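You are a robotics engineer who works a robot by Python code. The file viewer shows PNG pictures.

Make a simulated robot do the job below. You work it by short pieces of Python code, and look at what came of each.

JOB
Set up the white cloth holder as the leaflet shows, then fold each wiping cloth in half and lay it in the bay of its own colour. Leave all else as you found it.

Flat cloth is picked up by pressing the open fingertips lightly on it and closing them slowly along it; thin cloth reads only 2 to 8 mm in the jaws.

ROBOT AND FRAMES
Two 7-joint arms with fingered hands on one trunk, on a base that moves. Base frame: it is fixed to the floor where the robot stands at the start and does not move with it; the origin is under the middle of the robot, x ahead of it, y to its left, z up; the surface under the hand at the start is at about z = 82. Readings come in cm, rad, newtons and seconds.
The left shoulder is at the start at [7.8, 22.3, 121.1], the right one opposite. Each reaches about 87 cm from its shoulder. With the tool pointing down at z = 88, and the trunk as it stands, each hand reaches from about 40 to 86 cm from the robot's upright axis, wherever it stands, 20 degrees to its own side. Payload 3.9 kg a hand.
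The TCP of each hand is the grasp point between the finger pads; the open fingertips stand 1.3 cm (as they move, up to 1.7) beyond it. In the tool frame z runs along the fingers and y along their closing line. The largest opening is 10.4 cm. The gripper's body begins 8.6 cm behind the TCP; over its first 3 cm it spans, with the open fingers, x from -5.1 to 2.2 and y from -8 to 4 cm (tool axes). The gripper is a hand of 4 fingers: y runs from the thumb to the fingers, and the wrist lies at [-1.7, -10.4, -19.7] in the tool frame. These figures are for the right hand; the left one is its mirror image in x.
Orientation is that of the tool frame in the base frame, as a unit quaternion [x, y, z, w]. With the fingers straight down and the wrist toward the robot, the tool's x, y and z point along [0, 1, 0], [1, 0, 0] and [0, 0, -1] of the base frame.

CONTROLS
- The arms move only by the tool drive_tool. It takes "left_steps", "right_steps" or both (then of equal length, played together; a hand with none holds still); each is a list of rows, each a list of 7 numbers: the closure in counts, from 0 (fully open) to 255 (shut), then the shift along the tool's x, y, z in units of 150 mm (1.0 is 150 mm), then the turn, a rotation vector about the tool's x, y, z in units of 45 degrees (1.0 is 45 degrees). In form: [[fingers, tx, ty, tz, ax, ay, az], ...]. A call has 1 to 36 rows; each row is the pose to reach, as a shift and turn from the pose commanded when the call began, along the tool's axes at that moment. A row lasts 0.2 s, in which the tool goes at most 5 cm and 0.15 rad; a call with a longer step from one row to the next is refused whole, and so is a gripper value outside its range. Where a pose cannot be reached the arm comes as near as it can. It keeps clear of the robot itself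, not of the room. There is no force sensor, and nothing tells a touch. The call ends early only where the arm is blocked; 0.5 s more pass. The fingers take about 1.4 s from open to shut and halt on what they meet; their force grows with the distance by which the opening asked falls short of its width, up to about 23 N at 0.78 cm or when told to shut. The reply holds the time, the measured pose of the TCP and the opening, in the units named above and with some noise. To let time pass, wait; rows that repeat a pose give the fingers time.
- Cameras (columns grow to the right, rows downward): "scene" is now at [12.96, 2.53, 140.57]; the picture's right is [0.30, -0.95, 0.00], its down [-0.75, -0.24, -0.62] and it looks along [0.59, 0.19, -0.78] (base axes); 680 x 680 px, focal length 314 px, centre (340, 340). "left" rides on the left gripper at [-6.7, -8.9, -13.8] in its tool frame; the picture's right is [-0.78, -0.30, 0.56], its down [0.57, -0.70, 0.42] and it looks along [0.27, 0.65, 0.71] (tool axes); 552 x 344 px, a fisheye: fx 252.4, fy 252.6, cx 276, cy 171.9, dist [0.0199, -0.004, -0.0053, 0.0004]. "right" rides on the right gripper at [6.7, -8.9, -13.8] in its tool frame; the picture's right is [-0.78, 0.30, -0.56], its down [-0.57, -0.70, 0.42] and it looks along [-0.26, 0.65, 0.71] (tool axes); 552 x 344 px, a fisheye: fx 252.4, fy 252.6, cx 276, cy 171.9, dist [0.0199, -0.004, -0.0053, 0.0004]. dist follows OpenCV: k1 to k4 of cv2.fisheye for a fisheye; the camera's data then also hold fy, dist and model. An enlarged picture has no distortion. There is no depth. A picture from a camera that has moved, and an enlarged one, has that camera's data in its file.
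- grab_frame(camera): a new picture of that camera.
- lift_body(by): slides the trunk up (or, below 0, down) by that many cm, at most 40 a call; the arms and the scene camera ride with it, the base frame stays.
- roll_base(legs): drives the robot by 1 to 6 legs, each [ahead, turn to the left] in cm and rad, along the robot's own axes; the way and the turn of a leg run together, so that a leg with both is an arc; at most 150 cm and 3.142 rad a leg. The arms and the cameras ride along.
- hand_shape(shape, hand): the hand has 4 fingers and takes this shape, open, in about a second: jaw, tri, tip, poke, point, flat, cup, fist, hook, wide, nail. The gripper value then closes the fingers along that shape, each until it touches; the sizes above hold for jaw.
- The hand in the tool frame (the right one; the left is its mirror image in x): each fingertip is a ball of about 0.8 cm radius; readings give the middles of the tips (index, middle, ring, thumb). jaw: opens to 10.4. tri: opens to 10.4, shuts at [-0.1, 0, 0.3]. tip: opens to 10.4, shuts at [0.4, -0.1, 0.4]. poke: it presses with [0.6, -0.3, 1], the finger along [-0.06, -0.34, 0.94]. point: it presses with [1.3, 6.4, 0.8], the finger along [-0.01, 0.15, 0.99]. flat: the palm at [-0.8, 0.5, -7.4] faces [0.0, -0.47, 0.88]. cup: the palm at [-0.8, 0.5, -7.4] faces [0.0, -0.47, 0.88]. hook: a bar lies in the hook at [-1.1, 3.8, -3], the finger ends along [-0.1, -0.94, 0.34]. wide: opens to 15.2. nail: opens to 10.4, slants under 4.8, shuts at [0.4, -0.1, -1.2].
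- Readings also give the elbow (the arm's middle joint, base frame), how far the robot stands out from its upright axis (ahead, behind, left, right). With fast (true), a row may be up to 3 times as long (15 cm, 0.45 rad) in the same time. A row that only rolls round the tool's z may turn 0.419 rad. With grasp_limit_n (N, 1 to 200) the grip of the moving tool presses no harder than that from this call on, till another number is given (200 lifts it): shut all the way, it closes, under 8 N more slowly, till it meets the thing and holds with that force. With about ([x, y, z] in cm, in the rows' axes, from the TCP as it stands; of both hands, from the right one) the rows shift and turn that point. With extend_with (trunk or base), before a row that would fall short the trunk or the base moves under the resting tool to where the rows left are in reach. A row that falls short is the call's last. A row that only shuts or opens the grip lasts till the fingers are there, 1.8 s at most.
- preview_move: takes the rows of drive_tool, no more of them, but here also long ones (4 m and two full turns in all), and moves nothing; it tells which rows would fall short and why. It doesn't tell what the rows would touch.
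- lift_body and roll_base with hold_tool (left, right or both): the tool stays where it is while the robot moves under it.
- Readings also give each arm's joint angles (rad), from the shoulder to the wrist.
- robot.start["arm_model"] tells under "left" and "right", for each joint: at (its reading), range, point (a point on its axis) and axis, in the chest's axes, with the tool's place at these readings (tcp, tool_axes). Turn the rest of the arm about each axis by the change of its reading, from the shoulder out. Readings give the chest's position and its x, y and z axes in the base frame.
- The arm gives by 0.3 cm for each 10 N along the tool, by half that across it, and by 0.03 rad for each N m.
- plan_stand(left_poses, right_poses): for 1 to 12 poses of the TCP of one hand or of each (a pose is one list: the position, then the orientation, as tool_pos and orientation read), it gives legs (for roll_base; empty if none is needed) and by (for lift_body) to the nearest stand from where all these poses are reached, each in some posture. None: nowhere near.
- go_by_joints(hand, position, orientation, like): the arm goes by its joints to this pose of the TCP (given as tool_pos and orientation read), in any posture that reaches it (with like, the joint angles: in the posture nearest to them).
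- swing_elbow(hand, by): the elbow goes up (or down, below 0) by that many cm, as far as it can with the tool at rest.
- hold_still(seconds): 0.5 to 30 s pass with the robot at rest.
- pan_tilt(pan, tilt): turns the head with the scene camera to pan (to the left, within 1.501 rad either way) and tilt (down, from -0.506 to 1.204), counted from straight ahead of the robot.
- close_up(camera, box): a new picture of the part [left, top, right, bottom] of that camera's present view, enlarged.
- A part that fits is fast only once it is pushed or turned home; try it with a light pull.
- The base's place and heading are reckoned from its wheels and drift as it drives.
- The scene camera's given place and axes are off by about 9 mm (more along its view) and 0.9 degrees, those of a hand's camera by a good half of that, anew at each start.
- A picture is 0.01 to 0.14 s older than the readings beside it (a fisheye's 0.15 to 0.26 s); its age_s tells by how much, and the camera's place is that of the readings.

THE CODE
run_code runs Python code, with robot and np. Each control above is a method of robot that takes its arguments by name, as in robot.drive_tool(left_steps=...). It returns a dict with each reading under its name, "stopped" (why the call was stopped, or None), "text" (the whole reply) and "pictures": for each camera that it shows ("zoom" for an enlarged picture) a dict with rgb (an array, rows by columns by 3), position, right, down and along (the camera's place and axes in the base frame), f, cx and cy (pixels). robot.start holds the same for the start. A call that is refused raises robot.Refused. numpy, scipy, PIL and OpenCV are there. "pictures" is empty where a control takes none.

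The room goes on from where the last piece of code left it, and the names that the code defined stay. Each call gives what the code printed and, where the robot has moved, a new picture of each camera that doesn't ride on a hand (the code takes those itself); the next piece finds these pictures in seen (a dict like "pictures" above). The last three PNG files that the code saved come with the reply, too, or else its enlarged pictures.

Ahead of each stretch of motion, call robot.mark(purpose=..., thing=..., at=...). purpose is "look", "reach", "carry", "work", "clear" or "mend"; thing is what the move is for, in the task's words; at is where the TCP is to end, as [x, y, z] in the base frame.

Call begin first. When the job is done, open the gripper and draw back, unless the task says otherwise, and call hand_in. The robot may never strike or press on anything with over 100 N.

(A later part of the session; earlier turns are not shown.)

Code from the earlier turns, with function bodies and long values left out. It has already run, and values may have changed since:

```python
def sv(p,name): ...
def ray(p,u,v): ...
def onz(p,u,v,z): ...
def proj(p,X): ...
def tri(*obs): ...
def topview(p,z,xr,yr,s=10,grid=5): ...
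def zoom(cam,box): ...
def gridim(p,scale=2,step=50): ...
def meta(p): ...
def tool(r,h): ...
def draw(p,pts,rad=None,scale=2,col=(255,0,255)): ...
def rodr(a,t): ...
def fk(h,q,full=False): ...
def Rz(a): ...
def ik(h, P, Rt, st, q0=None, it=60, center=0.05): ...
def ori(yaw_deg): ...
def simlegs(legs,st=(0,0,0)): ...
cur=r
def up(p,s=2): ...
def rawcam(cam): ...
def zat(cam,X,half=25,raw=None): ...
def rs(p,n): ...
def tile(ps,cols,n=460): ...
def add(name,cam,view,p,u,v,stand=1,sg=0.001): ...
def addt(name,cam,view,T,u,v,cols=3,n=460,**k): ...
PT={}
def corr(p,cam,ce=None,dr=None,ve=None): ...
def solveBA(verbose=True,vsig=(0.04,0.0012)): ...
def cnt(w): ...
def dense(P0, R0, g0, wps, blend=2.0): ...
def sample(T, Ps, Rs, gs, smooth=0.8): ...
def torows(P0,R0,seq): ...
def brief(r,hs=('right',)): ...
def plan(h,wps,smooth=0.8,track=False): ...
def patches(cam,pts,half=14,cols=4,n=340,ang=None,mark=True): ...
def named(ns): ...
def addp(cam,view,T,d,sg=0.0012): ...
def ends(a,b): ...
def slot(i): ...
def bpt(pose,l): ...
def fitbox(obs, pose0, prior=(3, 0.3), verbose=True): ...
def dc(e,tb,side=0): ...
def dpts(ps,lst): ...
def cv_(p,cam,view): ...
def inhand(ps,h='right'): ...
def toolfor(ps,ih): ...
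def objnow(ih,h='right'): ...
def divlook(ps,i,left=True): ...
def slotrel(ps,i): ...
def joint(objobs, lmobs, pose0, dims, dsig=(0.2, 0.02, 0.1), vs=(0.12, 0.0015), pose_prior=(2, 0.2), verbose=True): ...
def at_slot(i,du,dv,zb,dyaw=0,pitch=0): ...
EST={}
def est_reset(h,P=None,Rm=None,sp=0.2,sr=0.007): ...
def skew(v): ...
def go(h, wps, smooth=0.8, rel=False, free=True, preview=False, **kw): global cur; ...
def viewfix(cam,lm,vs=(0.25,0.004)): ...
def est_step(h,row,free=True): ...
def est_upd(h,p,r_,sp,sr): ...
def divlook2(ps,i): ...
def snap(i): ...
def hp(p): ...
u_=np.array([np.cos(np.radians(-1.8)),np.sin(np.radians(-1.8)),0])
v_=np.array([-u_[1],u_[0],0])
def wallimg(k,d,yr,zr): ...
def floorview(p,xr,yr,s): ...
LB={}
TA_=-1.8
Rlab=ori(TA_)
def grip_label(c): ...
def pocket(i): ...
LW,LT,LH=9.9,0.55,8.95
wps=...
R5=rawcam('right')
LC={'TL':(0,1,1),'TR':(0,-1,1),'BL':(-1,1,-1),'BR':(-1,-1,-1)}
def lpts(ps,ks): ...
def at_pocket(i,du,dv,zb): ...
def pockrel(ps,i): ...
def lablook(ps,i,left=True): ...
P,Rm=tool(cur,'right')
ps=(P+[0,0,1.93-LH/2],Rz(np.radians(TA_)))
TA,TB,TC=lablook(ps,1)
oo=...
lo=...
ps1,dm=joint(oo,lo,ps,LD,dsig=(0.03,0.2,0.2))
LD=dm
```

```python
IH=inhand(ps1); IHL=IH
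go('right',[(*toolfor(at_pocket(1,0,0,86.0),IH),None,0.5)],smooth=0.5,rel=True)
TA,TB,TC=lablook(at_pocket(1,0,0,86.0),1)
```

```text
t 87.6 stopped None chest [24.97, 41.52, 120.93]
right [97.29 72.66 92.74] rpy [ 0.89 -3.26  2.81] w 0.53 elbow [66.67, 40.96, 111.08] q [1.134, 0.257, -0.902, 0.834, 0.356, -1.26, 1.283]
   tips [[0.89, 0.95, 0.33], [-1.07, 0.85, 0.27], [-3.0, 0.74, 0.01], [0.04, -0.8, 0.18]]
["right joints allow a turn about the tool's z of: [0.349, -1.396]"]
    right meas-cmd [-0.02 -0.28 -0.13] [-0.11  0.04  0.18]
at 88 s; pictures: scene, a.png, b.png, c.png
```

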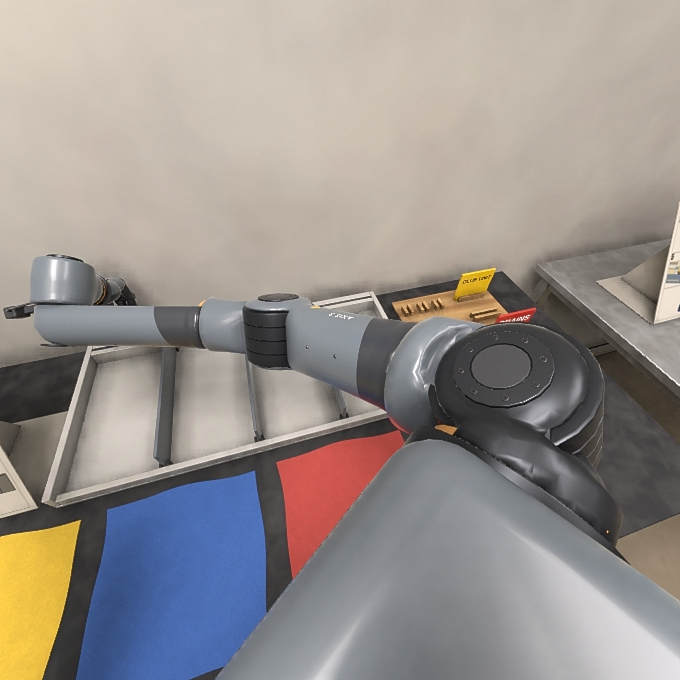

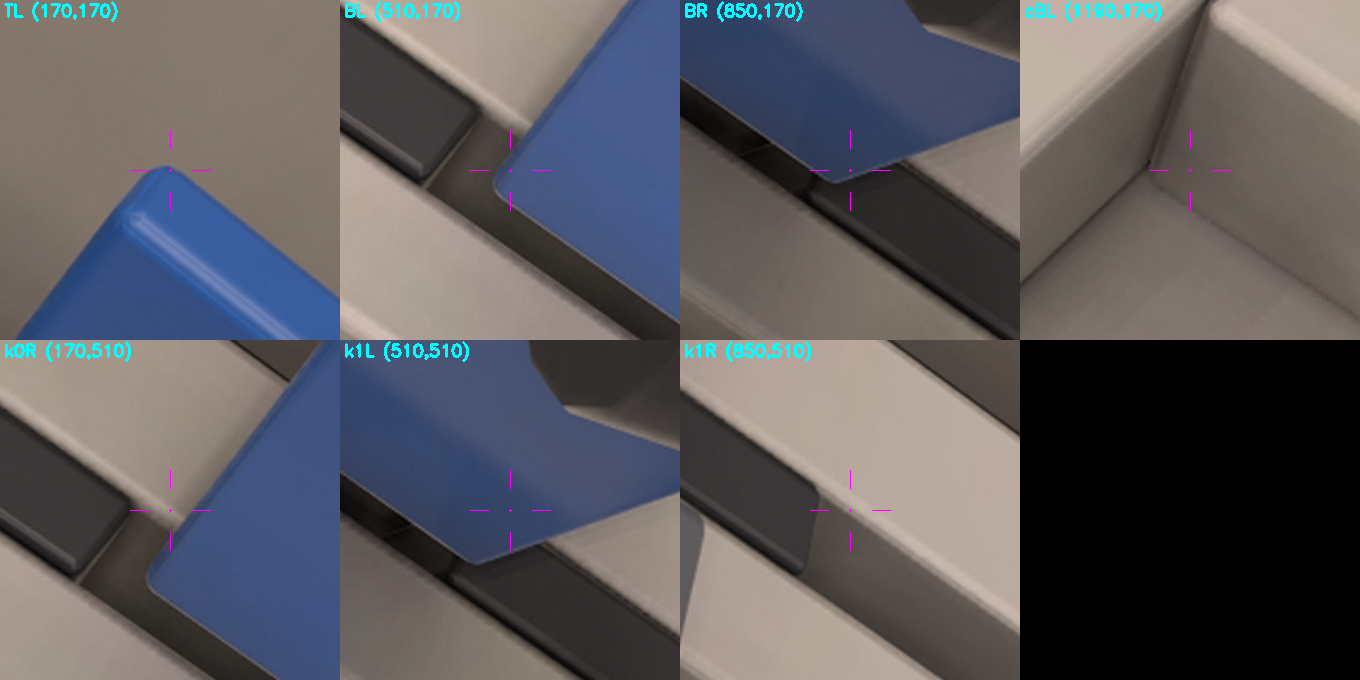

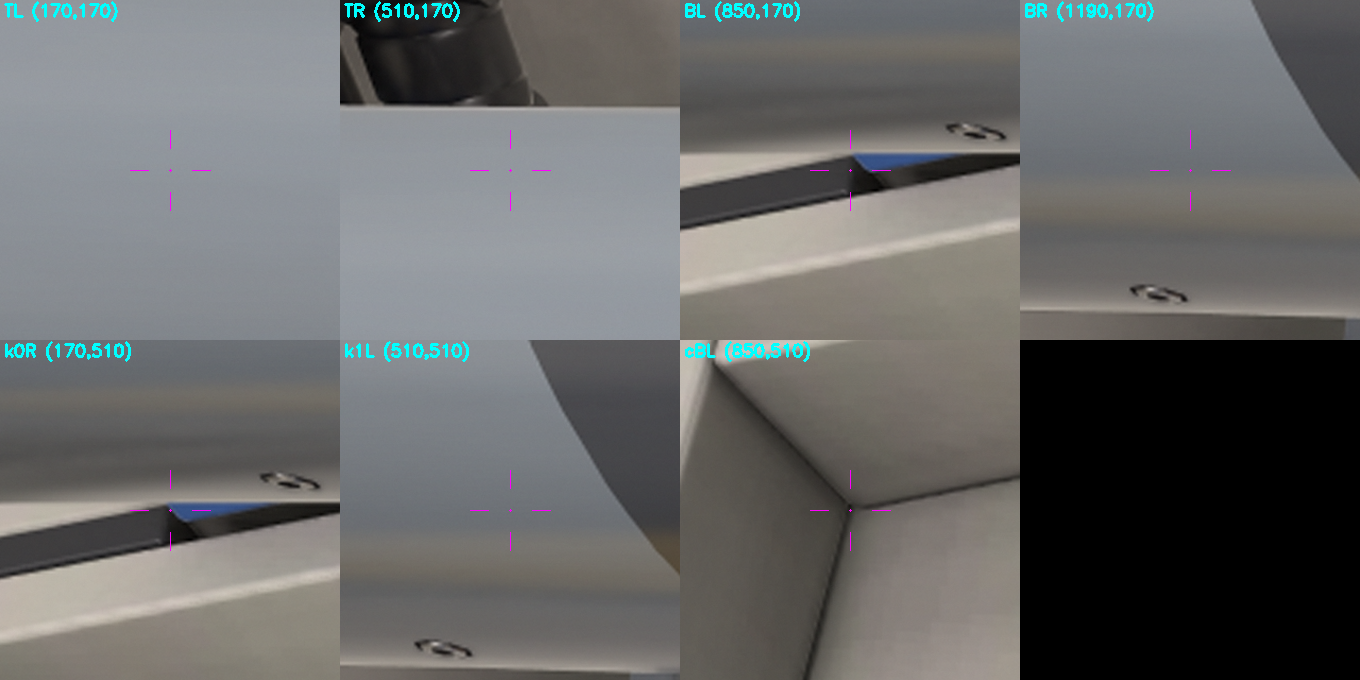

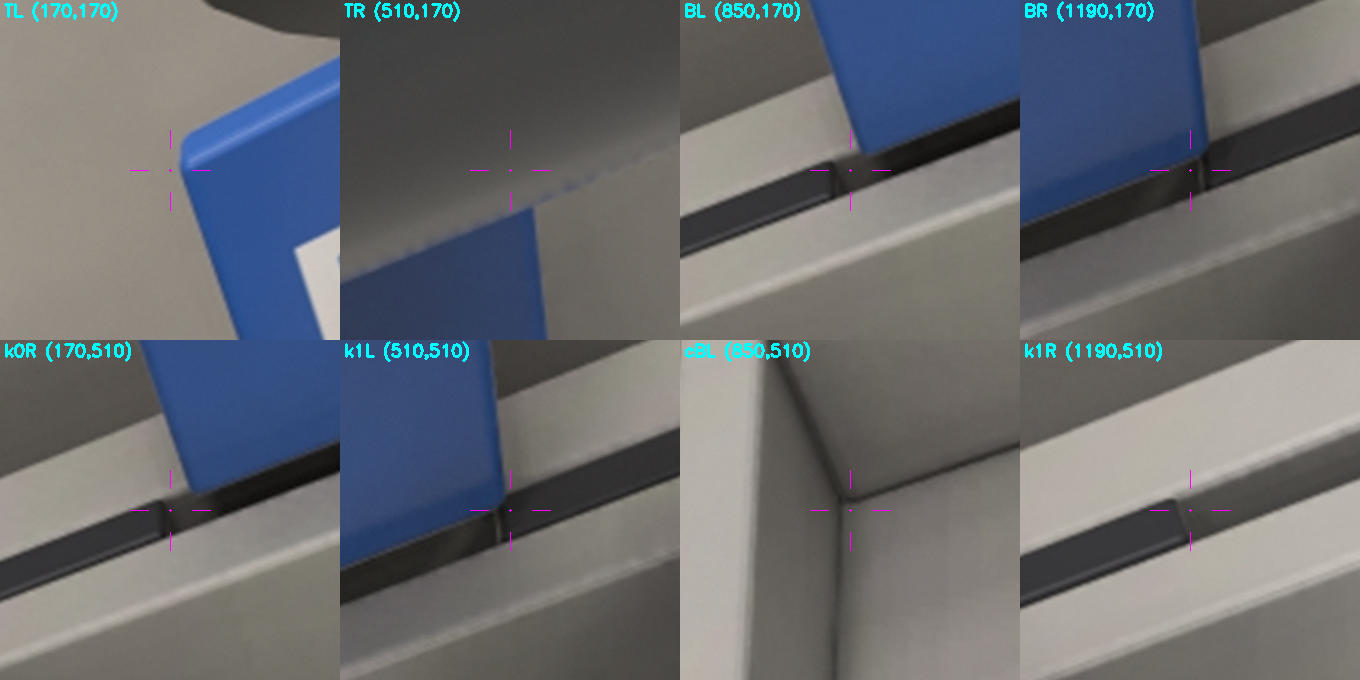

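```python
oo=[('right',TA['TL'],140,186,LC['TL']),('right',TA['BL'],491,190,LC['BL']),('right',TA['BR'],833,185,LC['BR']),
('scene',TC['BL'],869,173,LC['BL']),('left',TB['TL'],184,152,LC['TL']),('left',TB['BL'],863,155,LC['BL']),('left',TB['BR'],1209,152,LC['BR'])]
lo=[('right',TA['k0R'],133,503,PT['k0R']),('right',TA['k1R'],821,489,PT['k1R']),('right',TA['cBL'],1151,168,PT['cBL']),('right',TA['k1L'],452,579,PT['k1L']-0.7*u_),('right',TA['k0R'],76,574,PT['k0R']-0.7*u_),
('scene',TC['k0R'],170,505,PT['k0R']),('scene',TC['cBL'],850,508,PT['cBL']),
('left',TB['k0R'],165,499,PT['k0R']),('left',TB['cBL'],843,500,PT['cBL']),('left',TB['k1R'],1176,497,PT['k1R'])]
ps1,dm=joint(oo,lo,at_pocket(1,0,0,86),LD,dsig=(0.03,0.04,0.06)); pockrel(ps1,1)
```

```text
pose [97.42 72.95 90.41] [-0.2   0.5  -1.86] dims [0.55 9.94 8.88]
  res [0.02 0.   0.01 0.03 0.02 0.03 0.01 0.01 0.08 0.04 0.03 0.04 0.04 0.   0.02 0.02 0.03]
  sd [0.06 0.02 0.05] [0.2  0.54 0.29] [0.03 0.03 0.05]
  ve {'left': (array([ 0.03,  0.13, -0.03]), array([-0.03,  0.04,  0.03])), 'right': (array([ 0.25,  0.05, -0.01]), array([-0.06,  0.08,  0.12])), 'scene': (array([-0.  ,  0.01,  0.  ]), array([-0.01,  0.  , -0.01]))}
L du -0.08 dv 4.74 z 85.95
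R du -0.09 dv -5.19 z 85.98
at 88 s; pictures: none, as the robot has not moved
```

```python
IH=inhand(ps1); IHL=IH
go('right',[(*toolfor(at_pocket(1,0,0.02,85.9),IH),None,0.25),(*toolfor(at_pocket(1,0,0.02,85.0),IH),None,0.35)],smooth=0.4,rel=True,free=False)
TA,TB,TC=lablook(at_pocket(1,0,0,85.0),1)
```

```text
t 89.1 stopped None chest [24.96, 41.53, 120.93]
right [97.41 73.03 91.87] rpy [ 1.2  -4.08  2.8 ] w 0.53 elbow [66.52, 41.51, 110.88] q [1.131, 0.239, -0.915, 0.799, 0.342, -1.227, 1.3]
   tips [[0.89, 0.95, 0.33], [-1.07, 0.85, 0.27], [-3.0, 0.74, 0.01], [0.04, -0.8, 0.18]]
["right joints allow a turn about the tool's z of: [0.349, -1.396]"]
    right meas-cmd [ 0.08 -0.09  0.01] [ 0.07 -0.27  0.12]
at 89 s; pictures: scene, a.png, b.png, c.png
```

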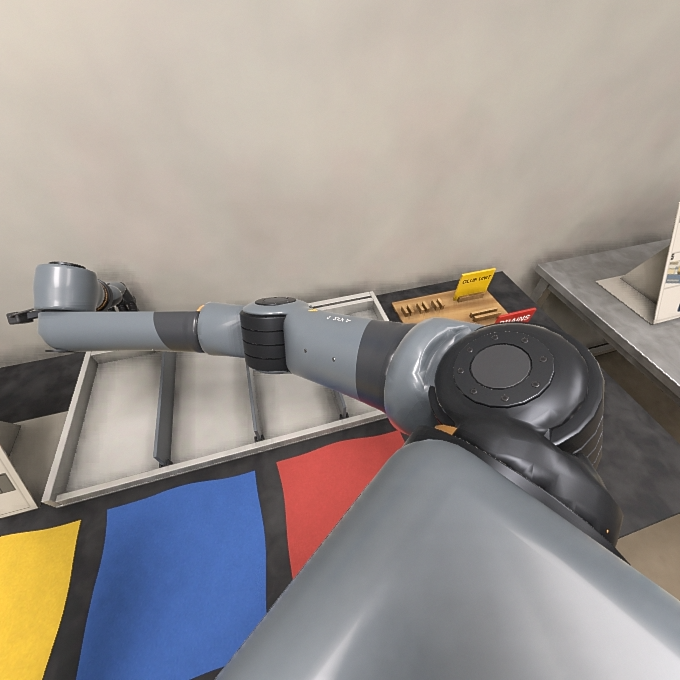

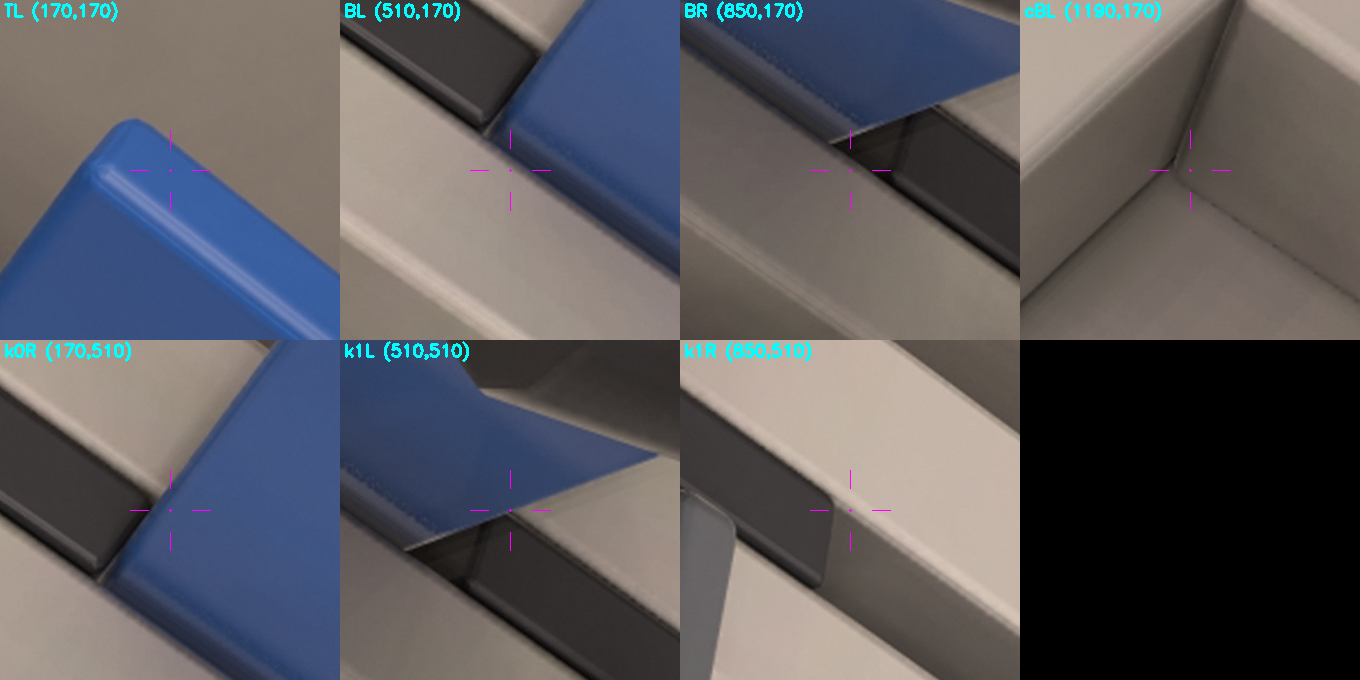

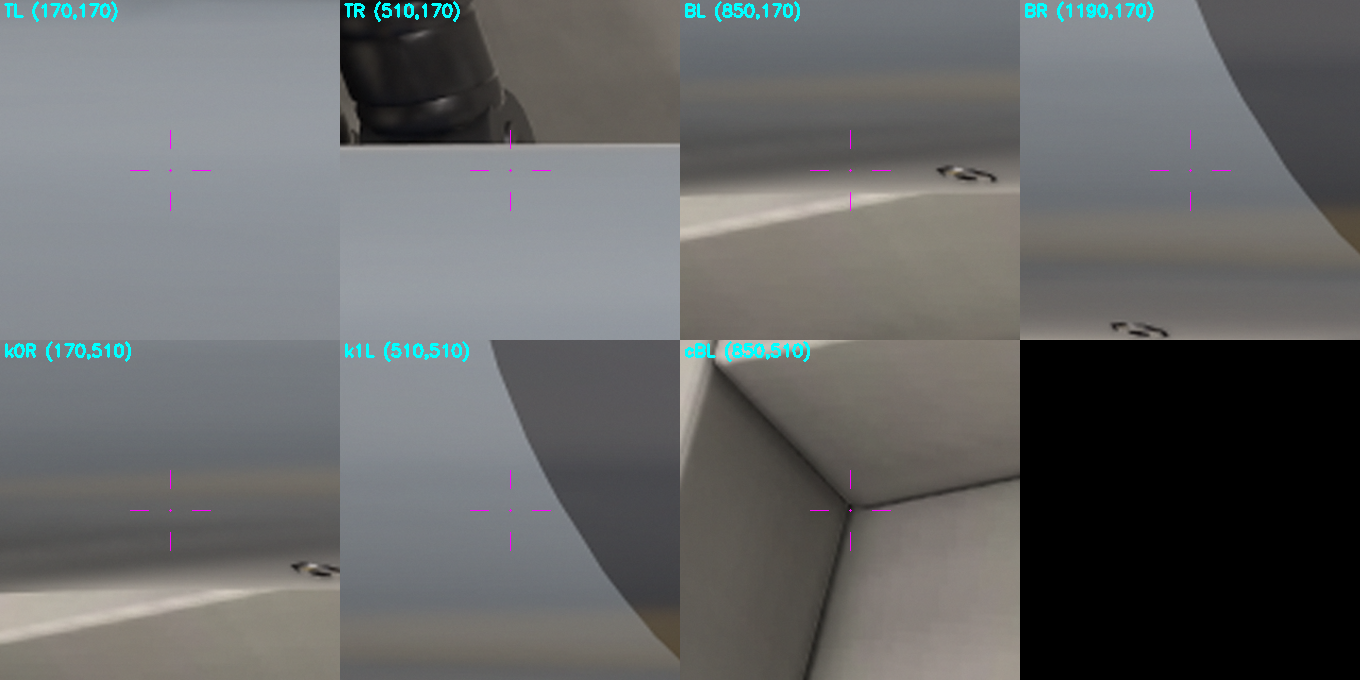

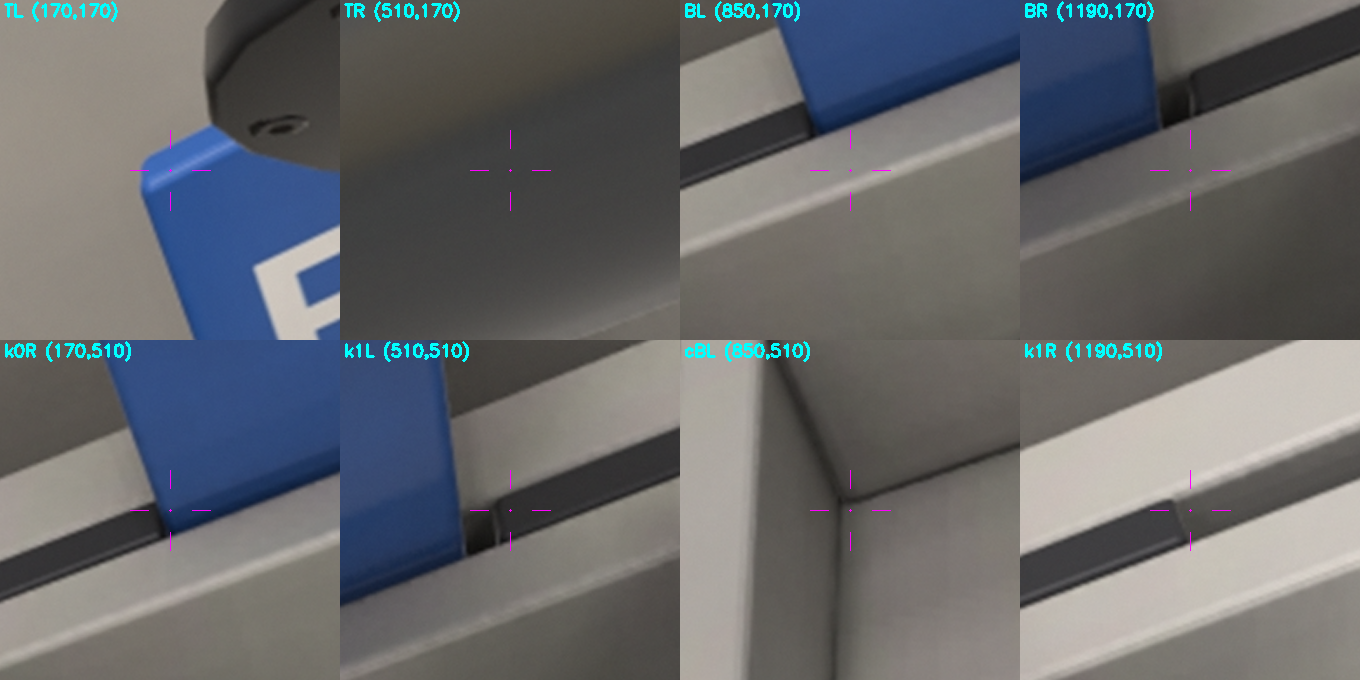

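```python
robot.mark(purpose='work',thing='blue label',at=[97.4,73.0,89.2])
P,Rm=EST['right'][:2]
go('right',[(P+[0,-0.12,-1.0],None,None,0.7),(P+[0,-0.12,-3.2],None,None,0.6)],smooth=0.4,free=False)
def lsnap(i,cam='left'):
    ps=at_pocket(i,0,0,82.36); return patches(cam,lpts(ps,['TL','TR'])+named(['k%dR'%(i-1),'k%dL'%i]),half=12 if cam!='right' else 18)[0]
ims=[lsnap(1),lsnap(1,'right')]
P,Rm=EST['right'][:2]
go('right',[(P+[0,0,0.85],None,None,0.4)],smooth=0.4,free=False)
ims+=[lsnap(1),lsnap(1,'right')]; sv(np.vstack([ims[0],ims[2],ims[1],ims[3]]),'a.png')
```

```text
t 90.7 stopped None chest [24.94, 41.47, 121.06]
right [97.22 73.   89.22] rpy [ 1.43 -4.17  2.95] w 0.54 elbow [65.77, 41.75, 110.05] q [1.11, 0.209, -0.935, 0.738, 0.321, -1.162, 1.323]
   tips [[0.89, 0.95, 0.33], [-1.07, 0.85, 0.27], [-3.0, 0.74, 0.01], [0.04, -0.81, 0.07]]
["right joints allow a turn about the tool's z of: [0.175, -1.222]"]
    right meas-cmd [-0.11 -0.    0.56] [ 0.31 -0.35  0.29]
t 91.8 stopped None chest [25.06, 41.58, 120.95]
right [97.36 72.98 89.43] rpy [ 1.2  -3.92  2.8 ] w 0.53 elbow [66.06, 41.57, 110.18] q [1.114, 0.213, -0.929, 0.747, 0.326, -1.175, 1.314]
   tips [[0.89, 0.95, 0.33], [-1.07, 0.85, 0.27], [-3.0, 0.74, 0.01], [-0.03, -0.81, 0.2]]
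["right joints allow a turn about the tool's z of: [0.175, -1.222]"]
    right meas-cmd [ 0.03 -0.02 -0.08] [ 0.06 -0.11  0.12]
at 92 s; pictures: scene, a.png
```

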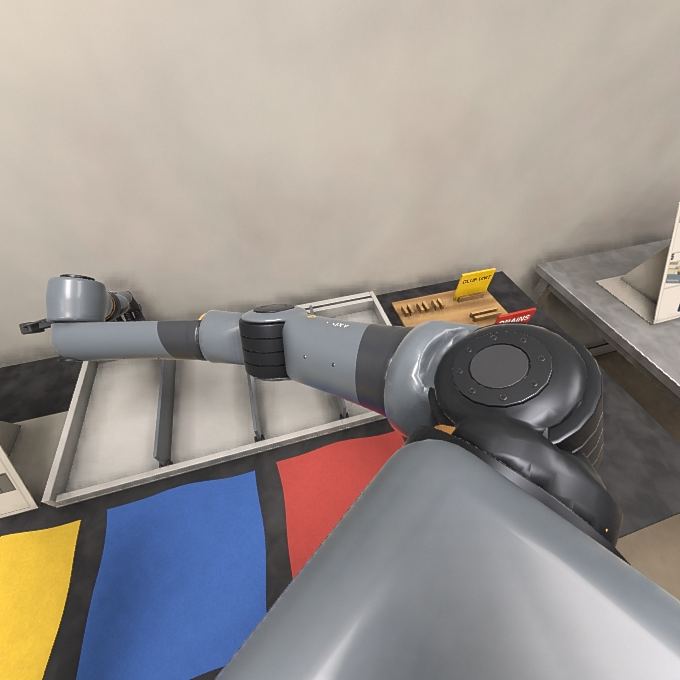

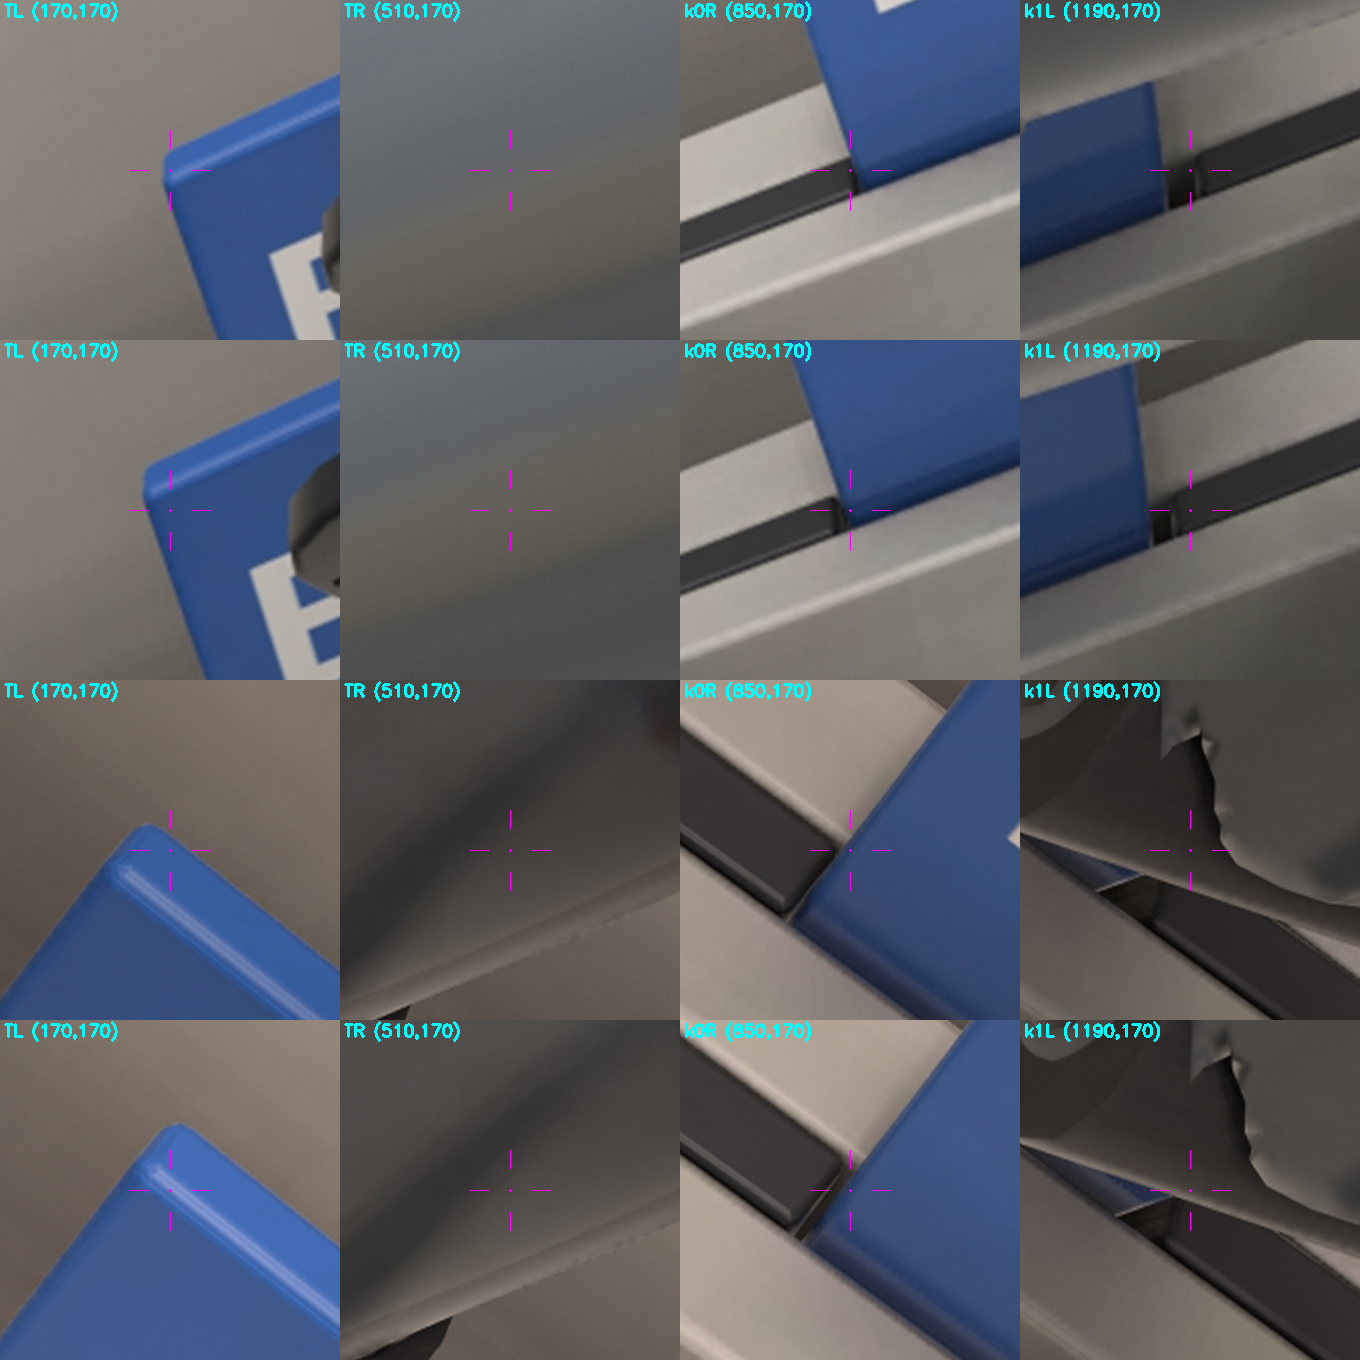

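```python
P=EST['right'][0]; c=LB['green']
robot.mark(purpose='clear',thing='blue label',at=[float(P[0]),float(P[1]),89.1])
go('right',[(P+[0,0,-0.4],None,None,0.4),(P+[0,0,-0.35],None,cnt(2.0),0.1)],smooth=0.4,free=False)
P=EST['right'][0]
robot.mark(purpose='reach',thing='green label',at=[float(c[0]),float(c[1]),89.5])
wps=[(P+[0,0,4.5],None,None,2.5),(P+[-3,-5,7],None,cnt(2.3)),([85,25,96.5],Rlab,None),([c[0]+5,c[1]+10,96.5],None,None),([c[0],c[1],94.3],Rlab,None,3)]
go('right',wps,preview=True)
```

```text
t 93.6 stopped None chest [25.08, 41.58, 120.95]
right [97.44 72.87 89.11] rpy [ 1.2  -3.92  2.8 ] w 2.01 elbow [65.77, 42.08, 110.27] q [1.115, 0.206, -0.932, 0.726, 0.326, -1.161, 1.314]
   tips [[0.82, 1.73, 0.29], [-1.09, 1.71, 0.37], [-3.14, 1.79, -0.01], [-0.11, -1.88, 0.34]]
["right joints allow a turn about the tool's z of: [0.175, -1.222]"]
    right meas-cmd [ 0.11 -0.13 -0.05] [ 0.06 -0.11  0.12]
29 every row is in reach
at 94 s; pictures: scene
```

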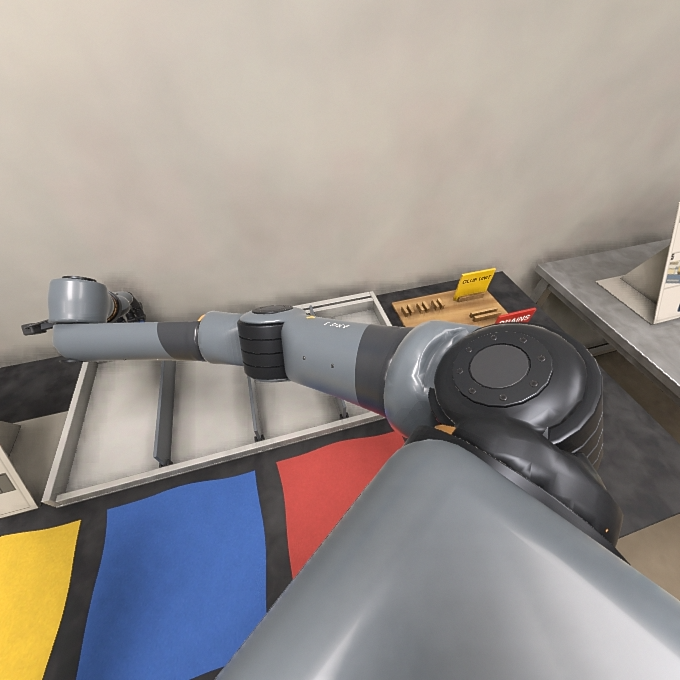

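```python
go('right',wps)
im,TA1=patches('right',named(['GL','RL','YL','bFL']),half=18)
im2=lsnap(1,'scene'); sv(np.vstack([im,im2]),'a.png')
```

```text
t 99.5 stopped None chest [25.08, 41.55, 120.93]
right [ 65.98 -13.74  94.15] rpy [ 0.08  0.08 -1.62] w 2.27 elbow [28.25, 5.11, 104.71] q [-0.855, 0.387, 1.251, 2.019, 1.236, -1.326, -0.347]
   tips [[0.77, 1.78, 0.36], [-1.09, 1.87, 0.37], [-3.15, 1.85, 0.01], [-0.06, -2.02, 0.33]]
["right joints allow a turn about the tool's z of: [4.363, -2.967]"]
    right meas-cmd [-0.03 -0.25 -0.15] [0.08 0.08 0.18]
at 100 s; pictures: scene, a.png
```

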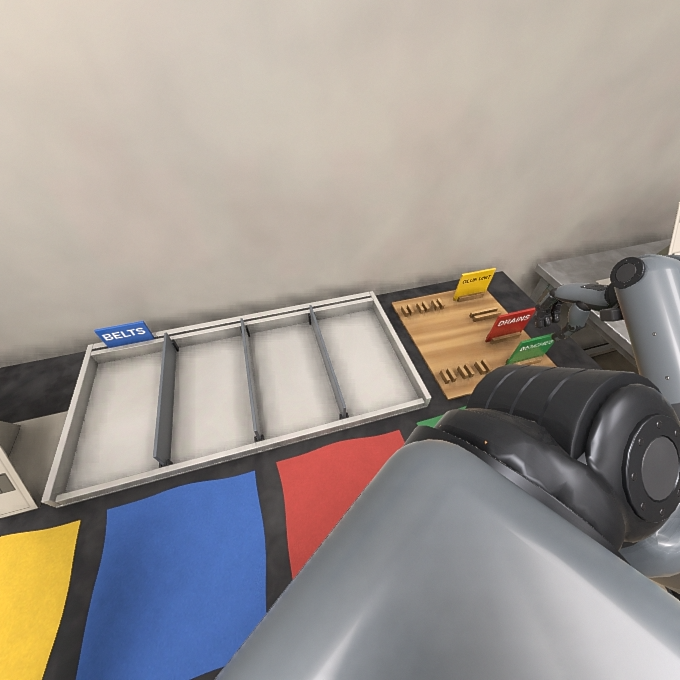

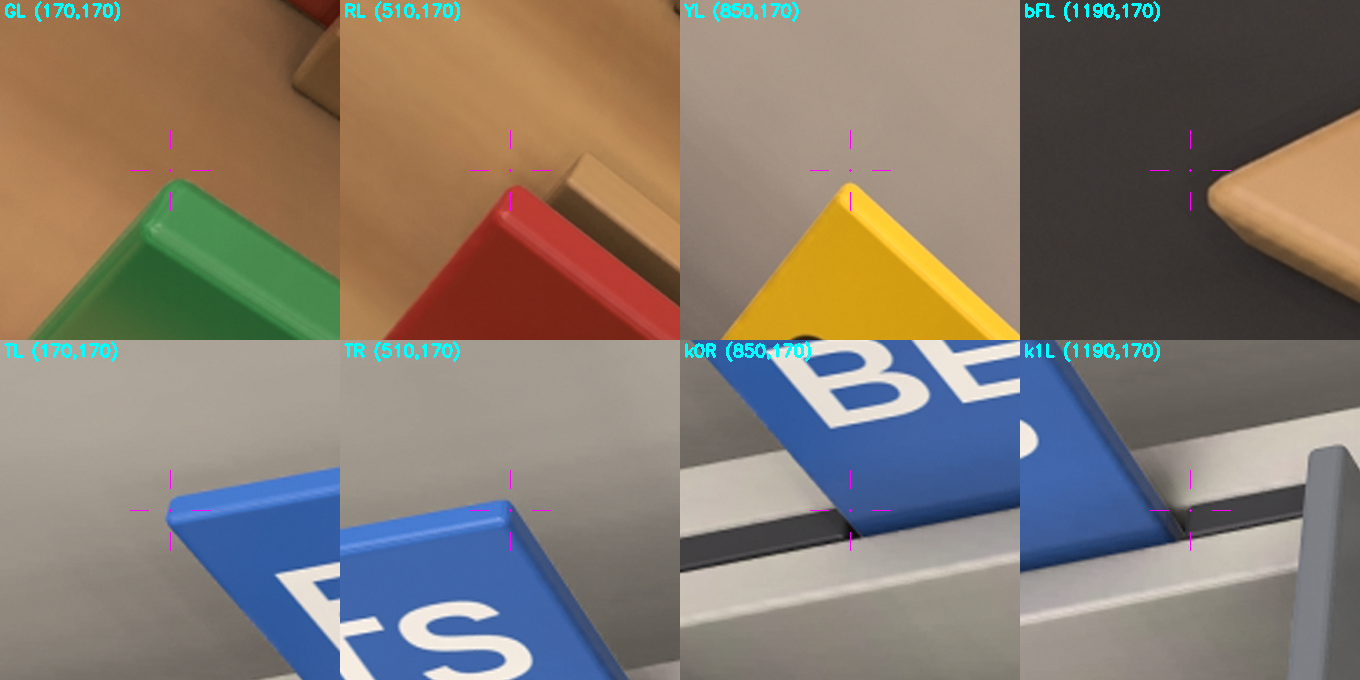

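```python
lm=[(TA1['GL'],161,204,PT['GL']),(TA1['RL'],507,199,PT['RL']),(TA1['YL'],845,190,PT['YL']),(TA1['bFL'],1210,190,PT['bFL'])]
Ptrue,Rtrue=viewfix('right',lm); est_upd('right',Ptrue,Rtrue,0.12,0.005); print(EST['right'][0])
grip_label(LB['green']+[0.05,0.05,0])
def carry_label(i,nm,mid):
    pk=pocket(i); P0=EST['right'][0]; Pt,Rt=toolfor(at_pocket(i,-0.05,0,86.5),IHL)
    robot.mark(purpose='carry',thing=nm+' label',at=[float(pk[0]),float(pk[1]),89.2])
    wps=[(P0+[0,0,3],None,None,1.5),(P0+[0,3,8],None,None,3)]+[(m,Rt,None) for m in mid]+[(Pt+[-2,-3,4],Rt,None),(Pt+[-0.1,0,1.5],None,None,3),(Pt,None,None,1.5)]
    return wps
wps=carry_label(2,'green',[[73,0,97.5],[86,25,97.5]])
go('right',wps,preview=True)
```

```text
res [0.04 0.04 0.03 0.04] cam shift [0.11 0.1  0.24] rot [-0.1   0.04  0.12]
true-read TCP [0.11 0.09 0.24]
[ 66.06 -13.58  94.32]
t 101.9 stopped None chest [25.07, 41.56, 120.93]
right [ 66.01 -13.42  89.56] rpy [-0.08  0.08 -1.62] w 0.52 elbow [28.33, 6.65, 103.19] q [-0.822, 0.335, 1.169, 1.979, 1.171, -1.25, -0.401]
   tips [[0.65, 0.71, 0.41], [-1.02, 0.76, 0.35], [-2.97, 0.79, 0.05], [0.06, -1.34, 0.23]]
["right joints allow a turn about the tool's z of: [4.189, -2.967]"]
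    right meas-cmd [-0.05  0.02  0.06] [-0.08  0.08  0.18]
27 every row is in reach
at 102 s; pictures: scene
```

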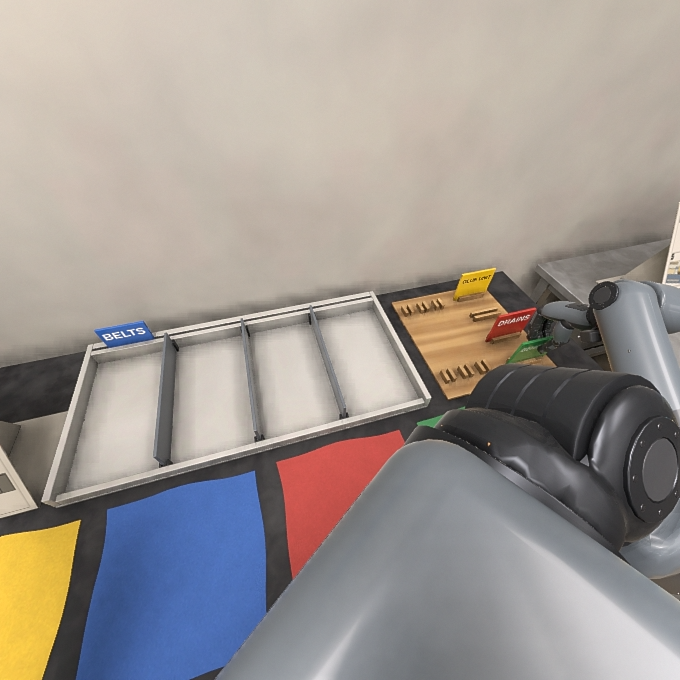

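```python
sv(up(zoom('right',[170,130,330,290])),'a.png')
r=robot.grab_frame(camera='right'); print(r.get('right_fingertips'),r.get('right_gripper_width'))
```

```text
None None
at 102 s; pictures: a.png
```

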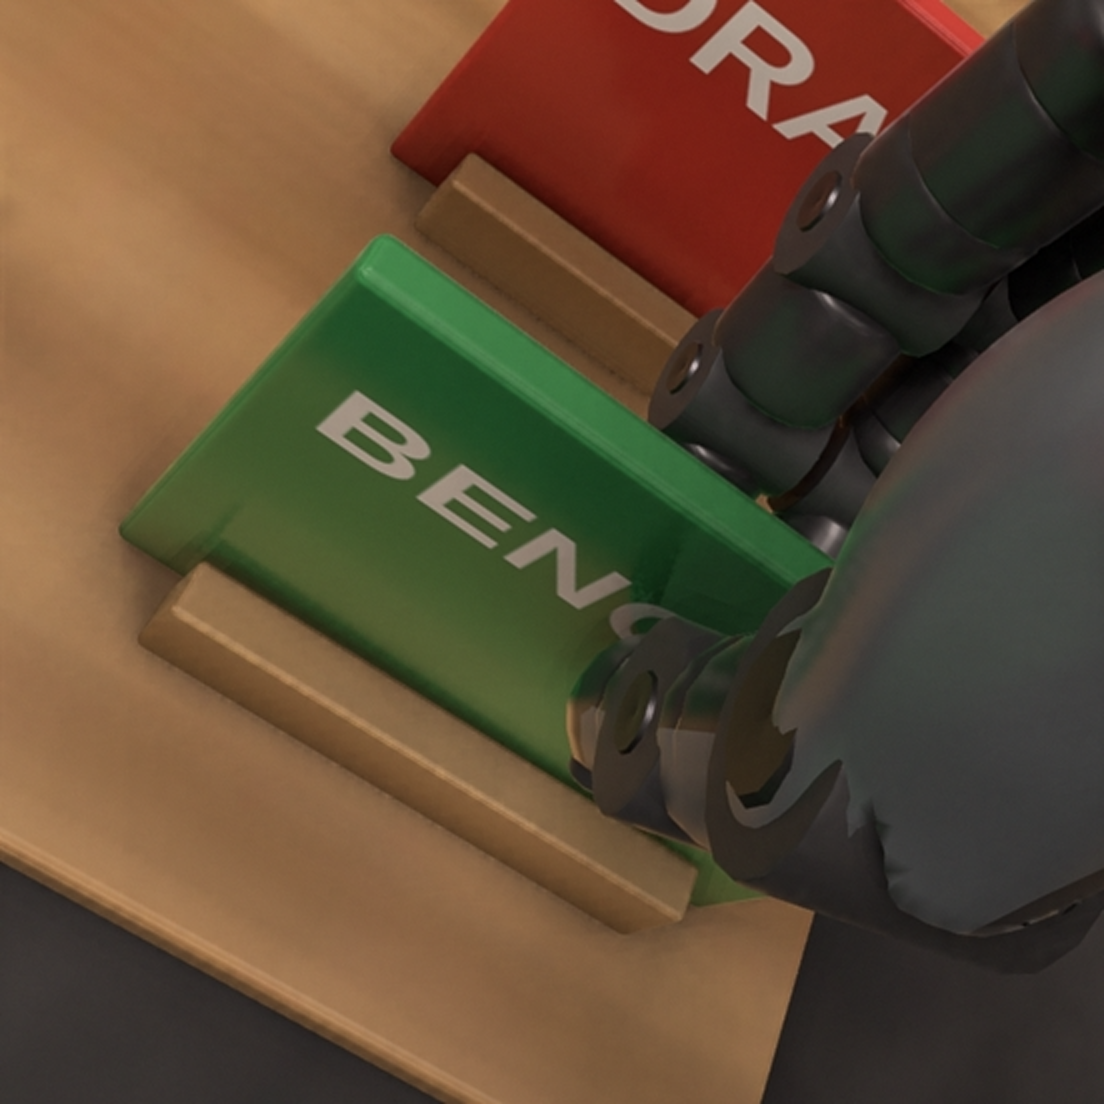

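```python
pk=pocket(2); robot.mark(purpose='carry',thing='green label',at=[float(pk[0]),float(pk[1]),89.2])
P0=EST['right'][0]
go('right',[(P0+[0,0,0.3],None,None,0.3),(P0+[0,0,3],None,None,1.5)],smooth=0.5)
sv(up(zoom('right',[170,130,330,290])),'a.png')
```

```text
t 103.2 stopped None chest [25.08, 41.55, 120.93]
right [ 65.99 -13.53  92.4 ] rpy [-0.08  0.08 -2.11] w 0.25 elbow [28.21, 5.89, 103.78] q [-0.843, 0.36, 1.215, 2.014, 1.201, -1.292, -0.358]
   tips [[0.65, 0.71, 0.41], [-1.08, 0.73, 0.3], [-3.0, 0.57, -0.11], [0.02, -0.97, 0.24]]
["right joints allow a turn about the tool's z of: [1.92, -2.967]"]
    right meas-cmd [-0.07 -0.09 -0.1 ] [-0.08  0.08 -0.31]
at 103 s; pictures: scene, a.png
```

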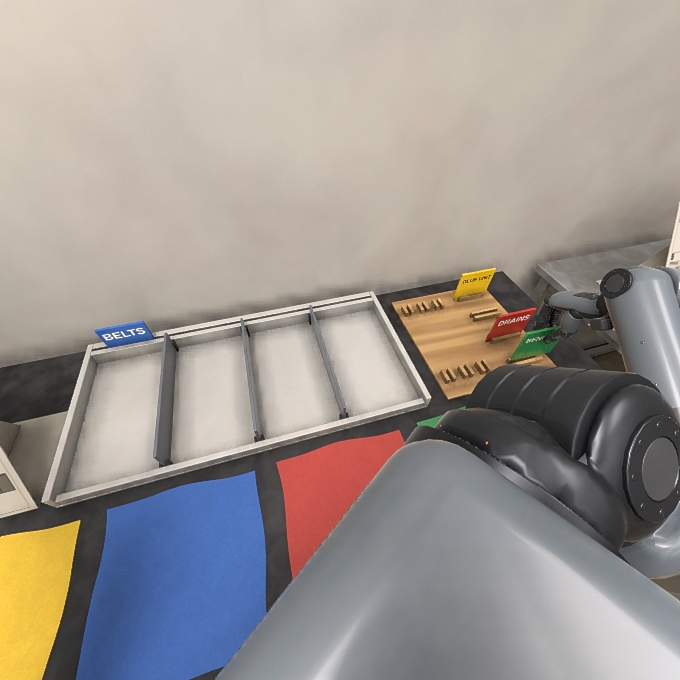

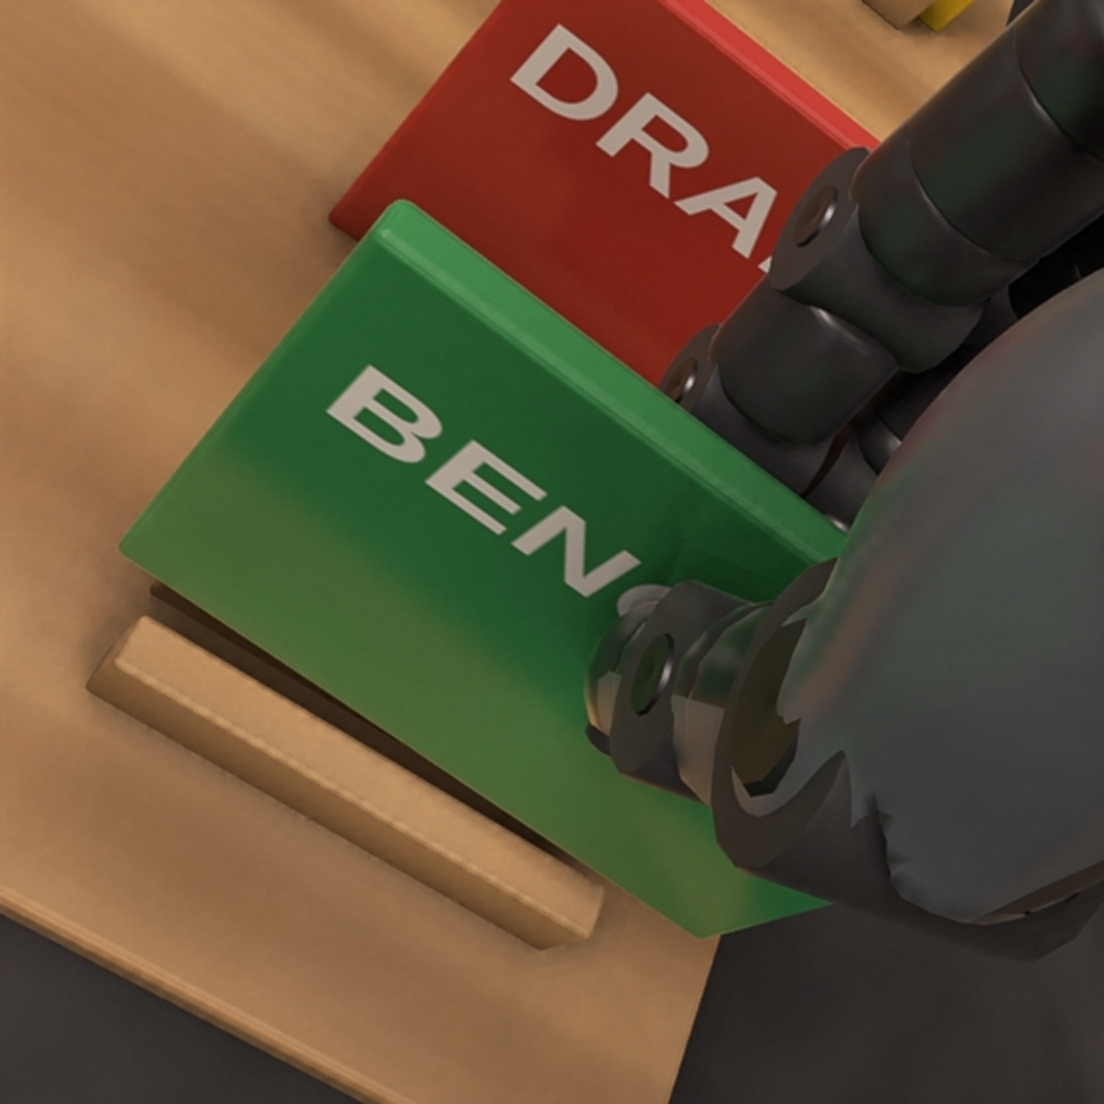

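```python
P0=EST['right'][0]; Pt,Rt=toolfor(at_pocket(2,-0.05,0,86.6),IHL)
wps=[(P0+[0,3,5],None,None,3),([73,0,97.5],Rt,None),([86,25,97.5],None,None),(Pt+[-2,-3,4],Rt,None),(Pt+[-0.1,0,1.5],None,None,3),(Pt,None,None,1.5)]
go('right',wps)
TA,TB,TC=lablook(objnow(IHL),2)
```

```text
t 108.6 stopped None chest [25.09, 41.58, 120.93]
right [96.78 55.76 93.37] rpy [ 0.8  -3.83  2.81] w 0.25 elbow [64.7, 27.38, 101.77] q [0.616, 0.482, -0.461, 1.531, 0.11, -1.464, 1.018]
   tips [[0.65, 0.71, 0.41], [-1.08, 0.73, 0.3], [-3.04, 0.63, -0.04], [0.02, -0.97, 0.24]]
["right joints allow a turn about the tool's z of: [1.571, -2.094]"]
    right meas-cmd [ 0.05 -0.09 -0.  ] [-0.26 -0.06 -0.06]
at 109 s; pictures: scene, a.png, b.png, c.png
```

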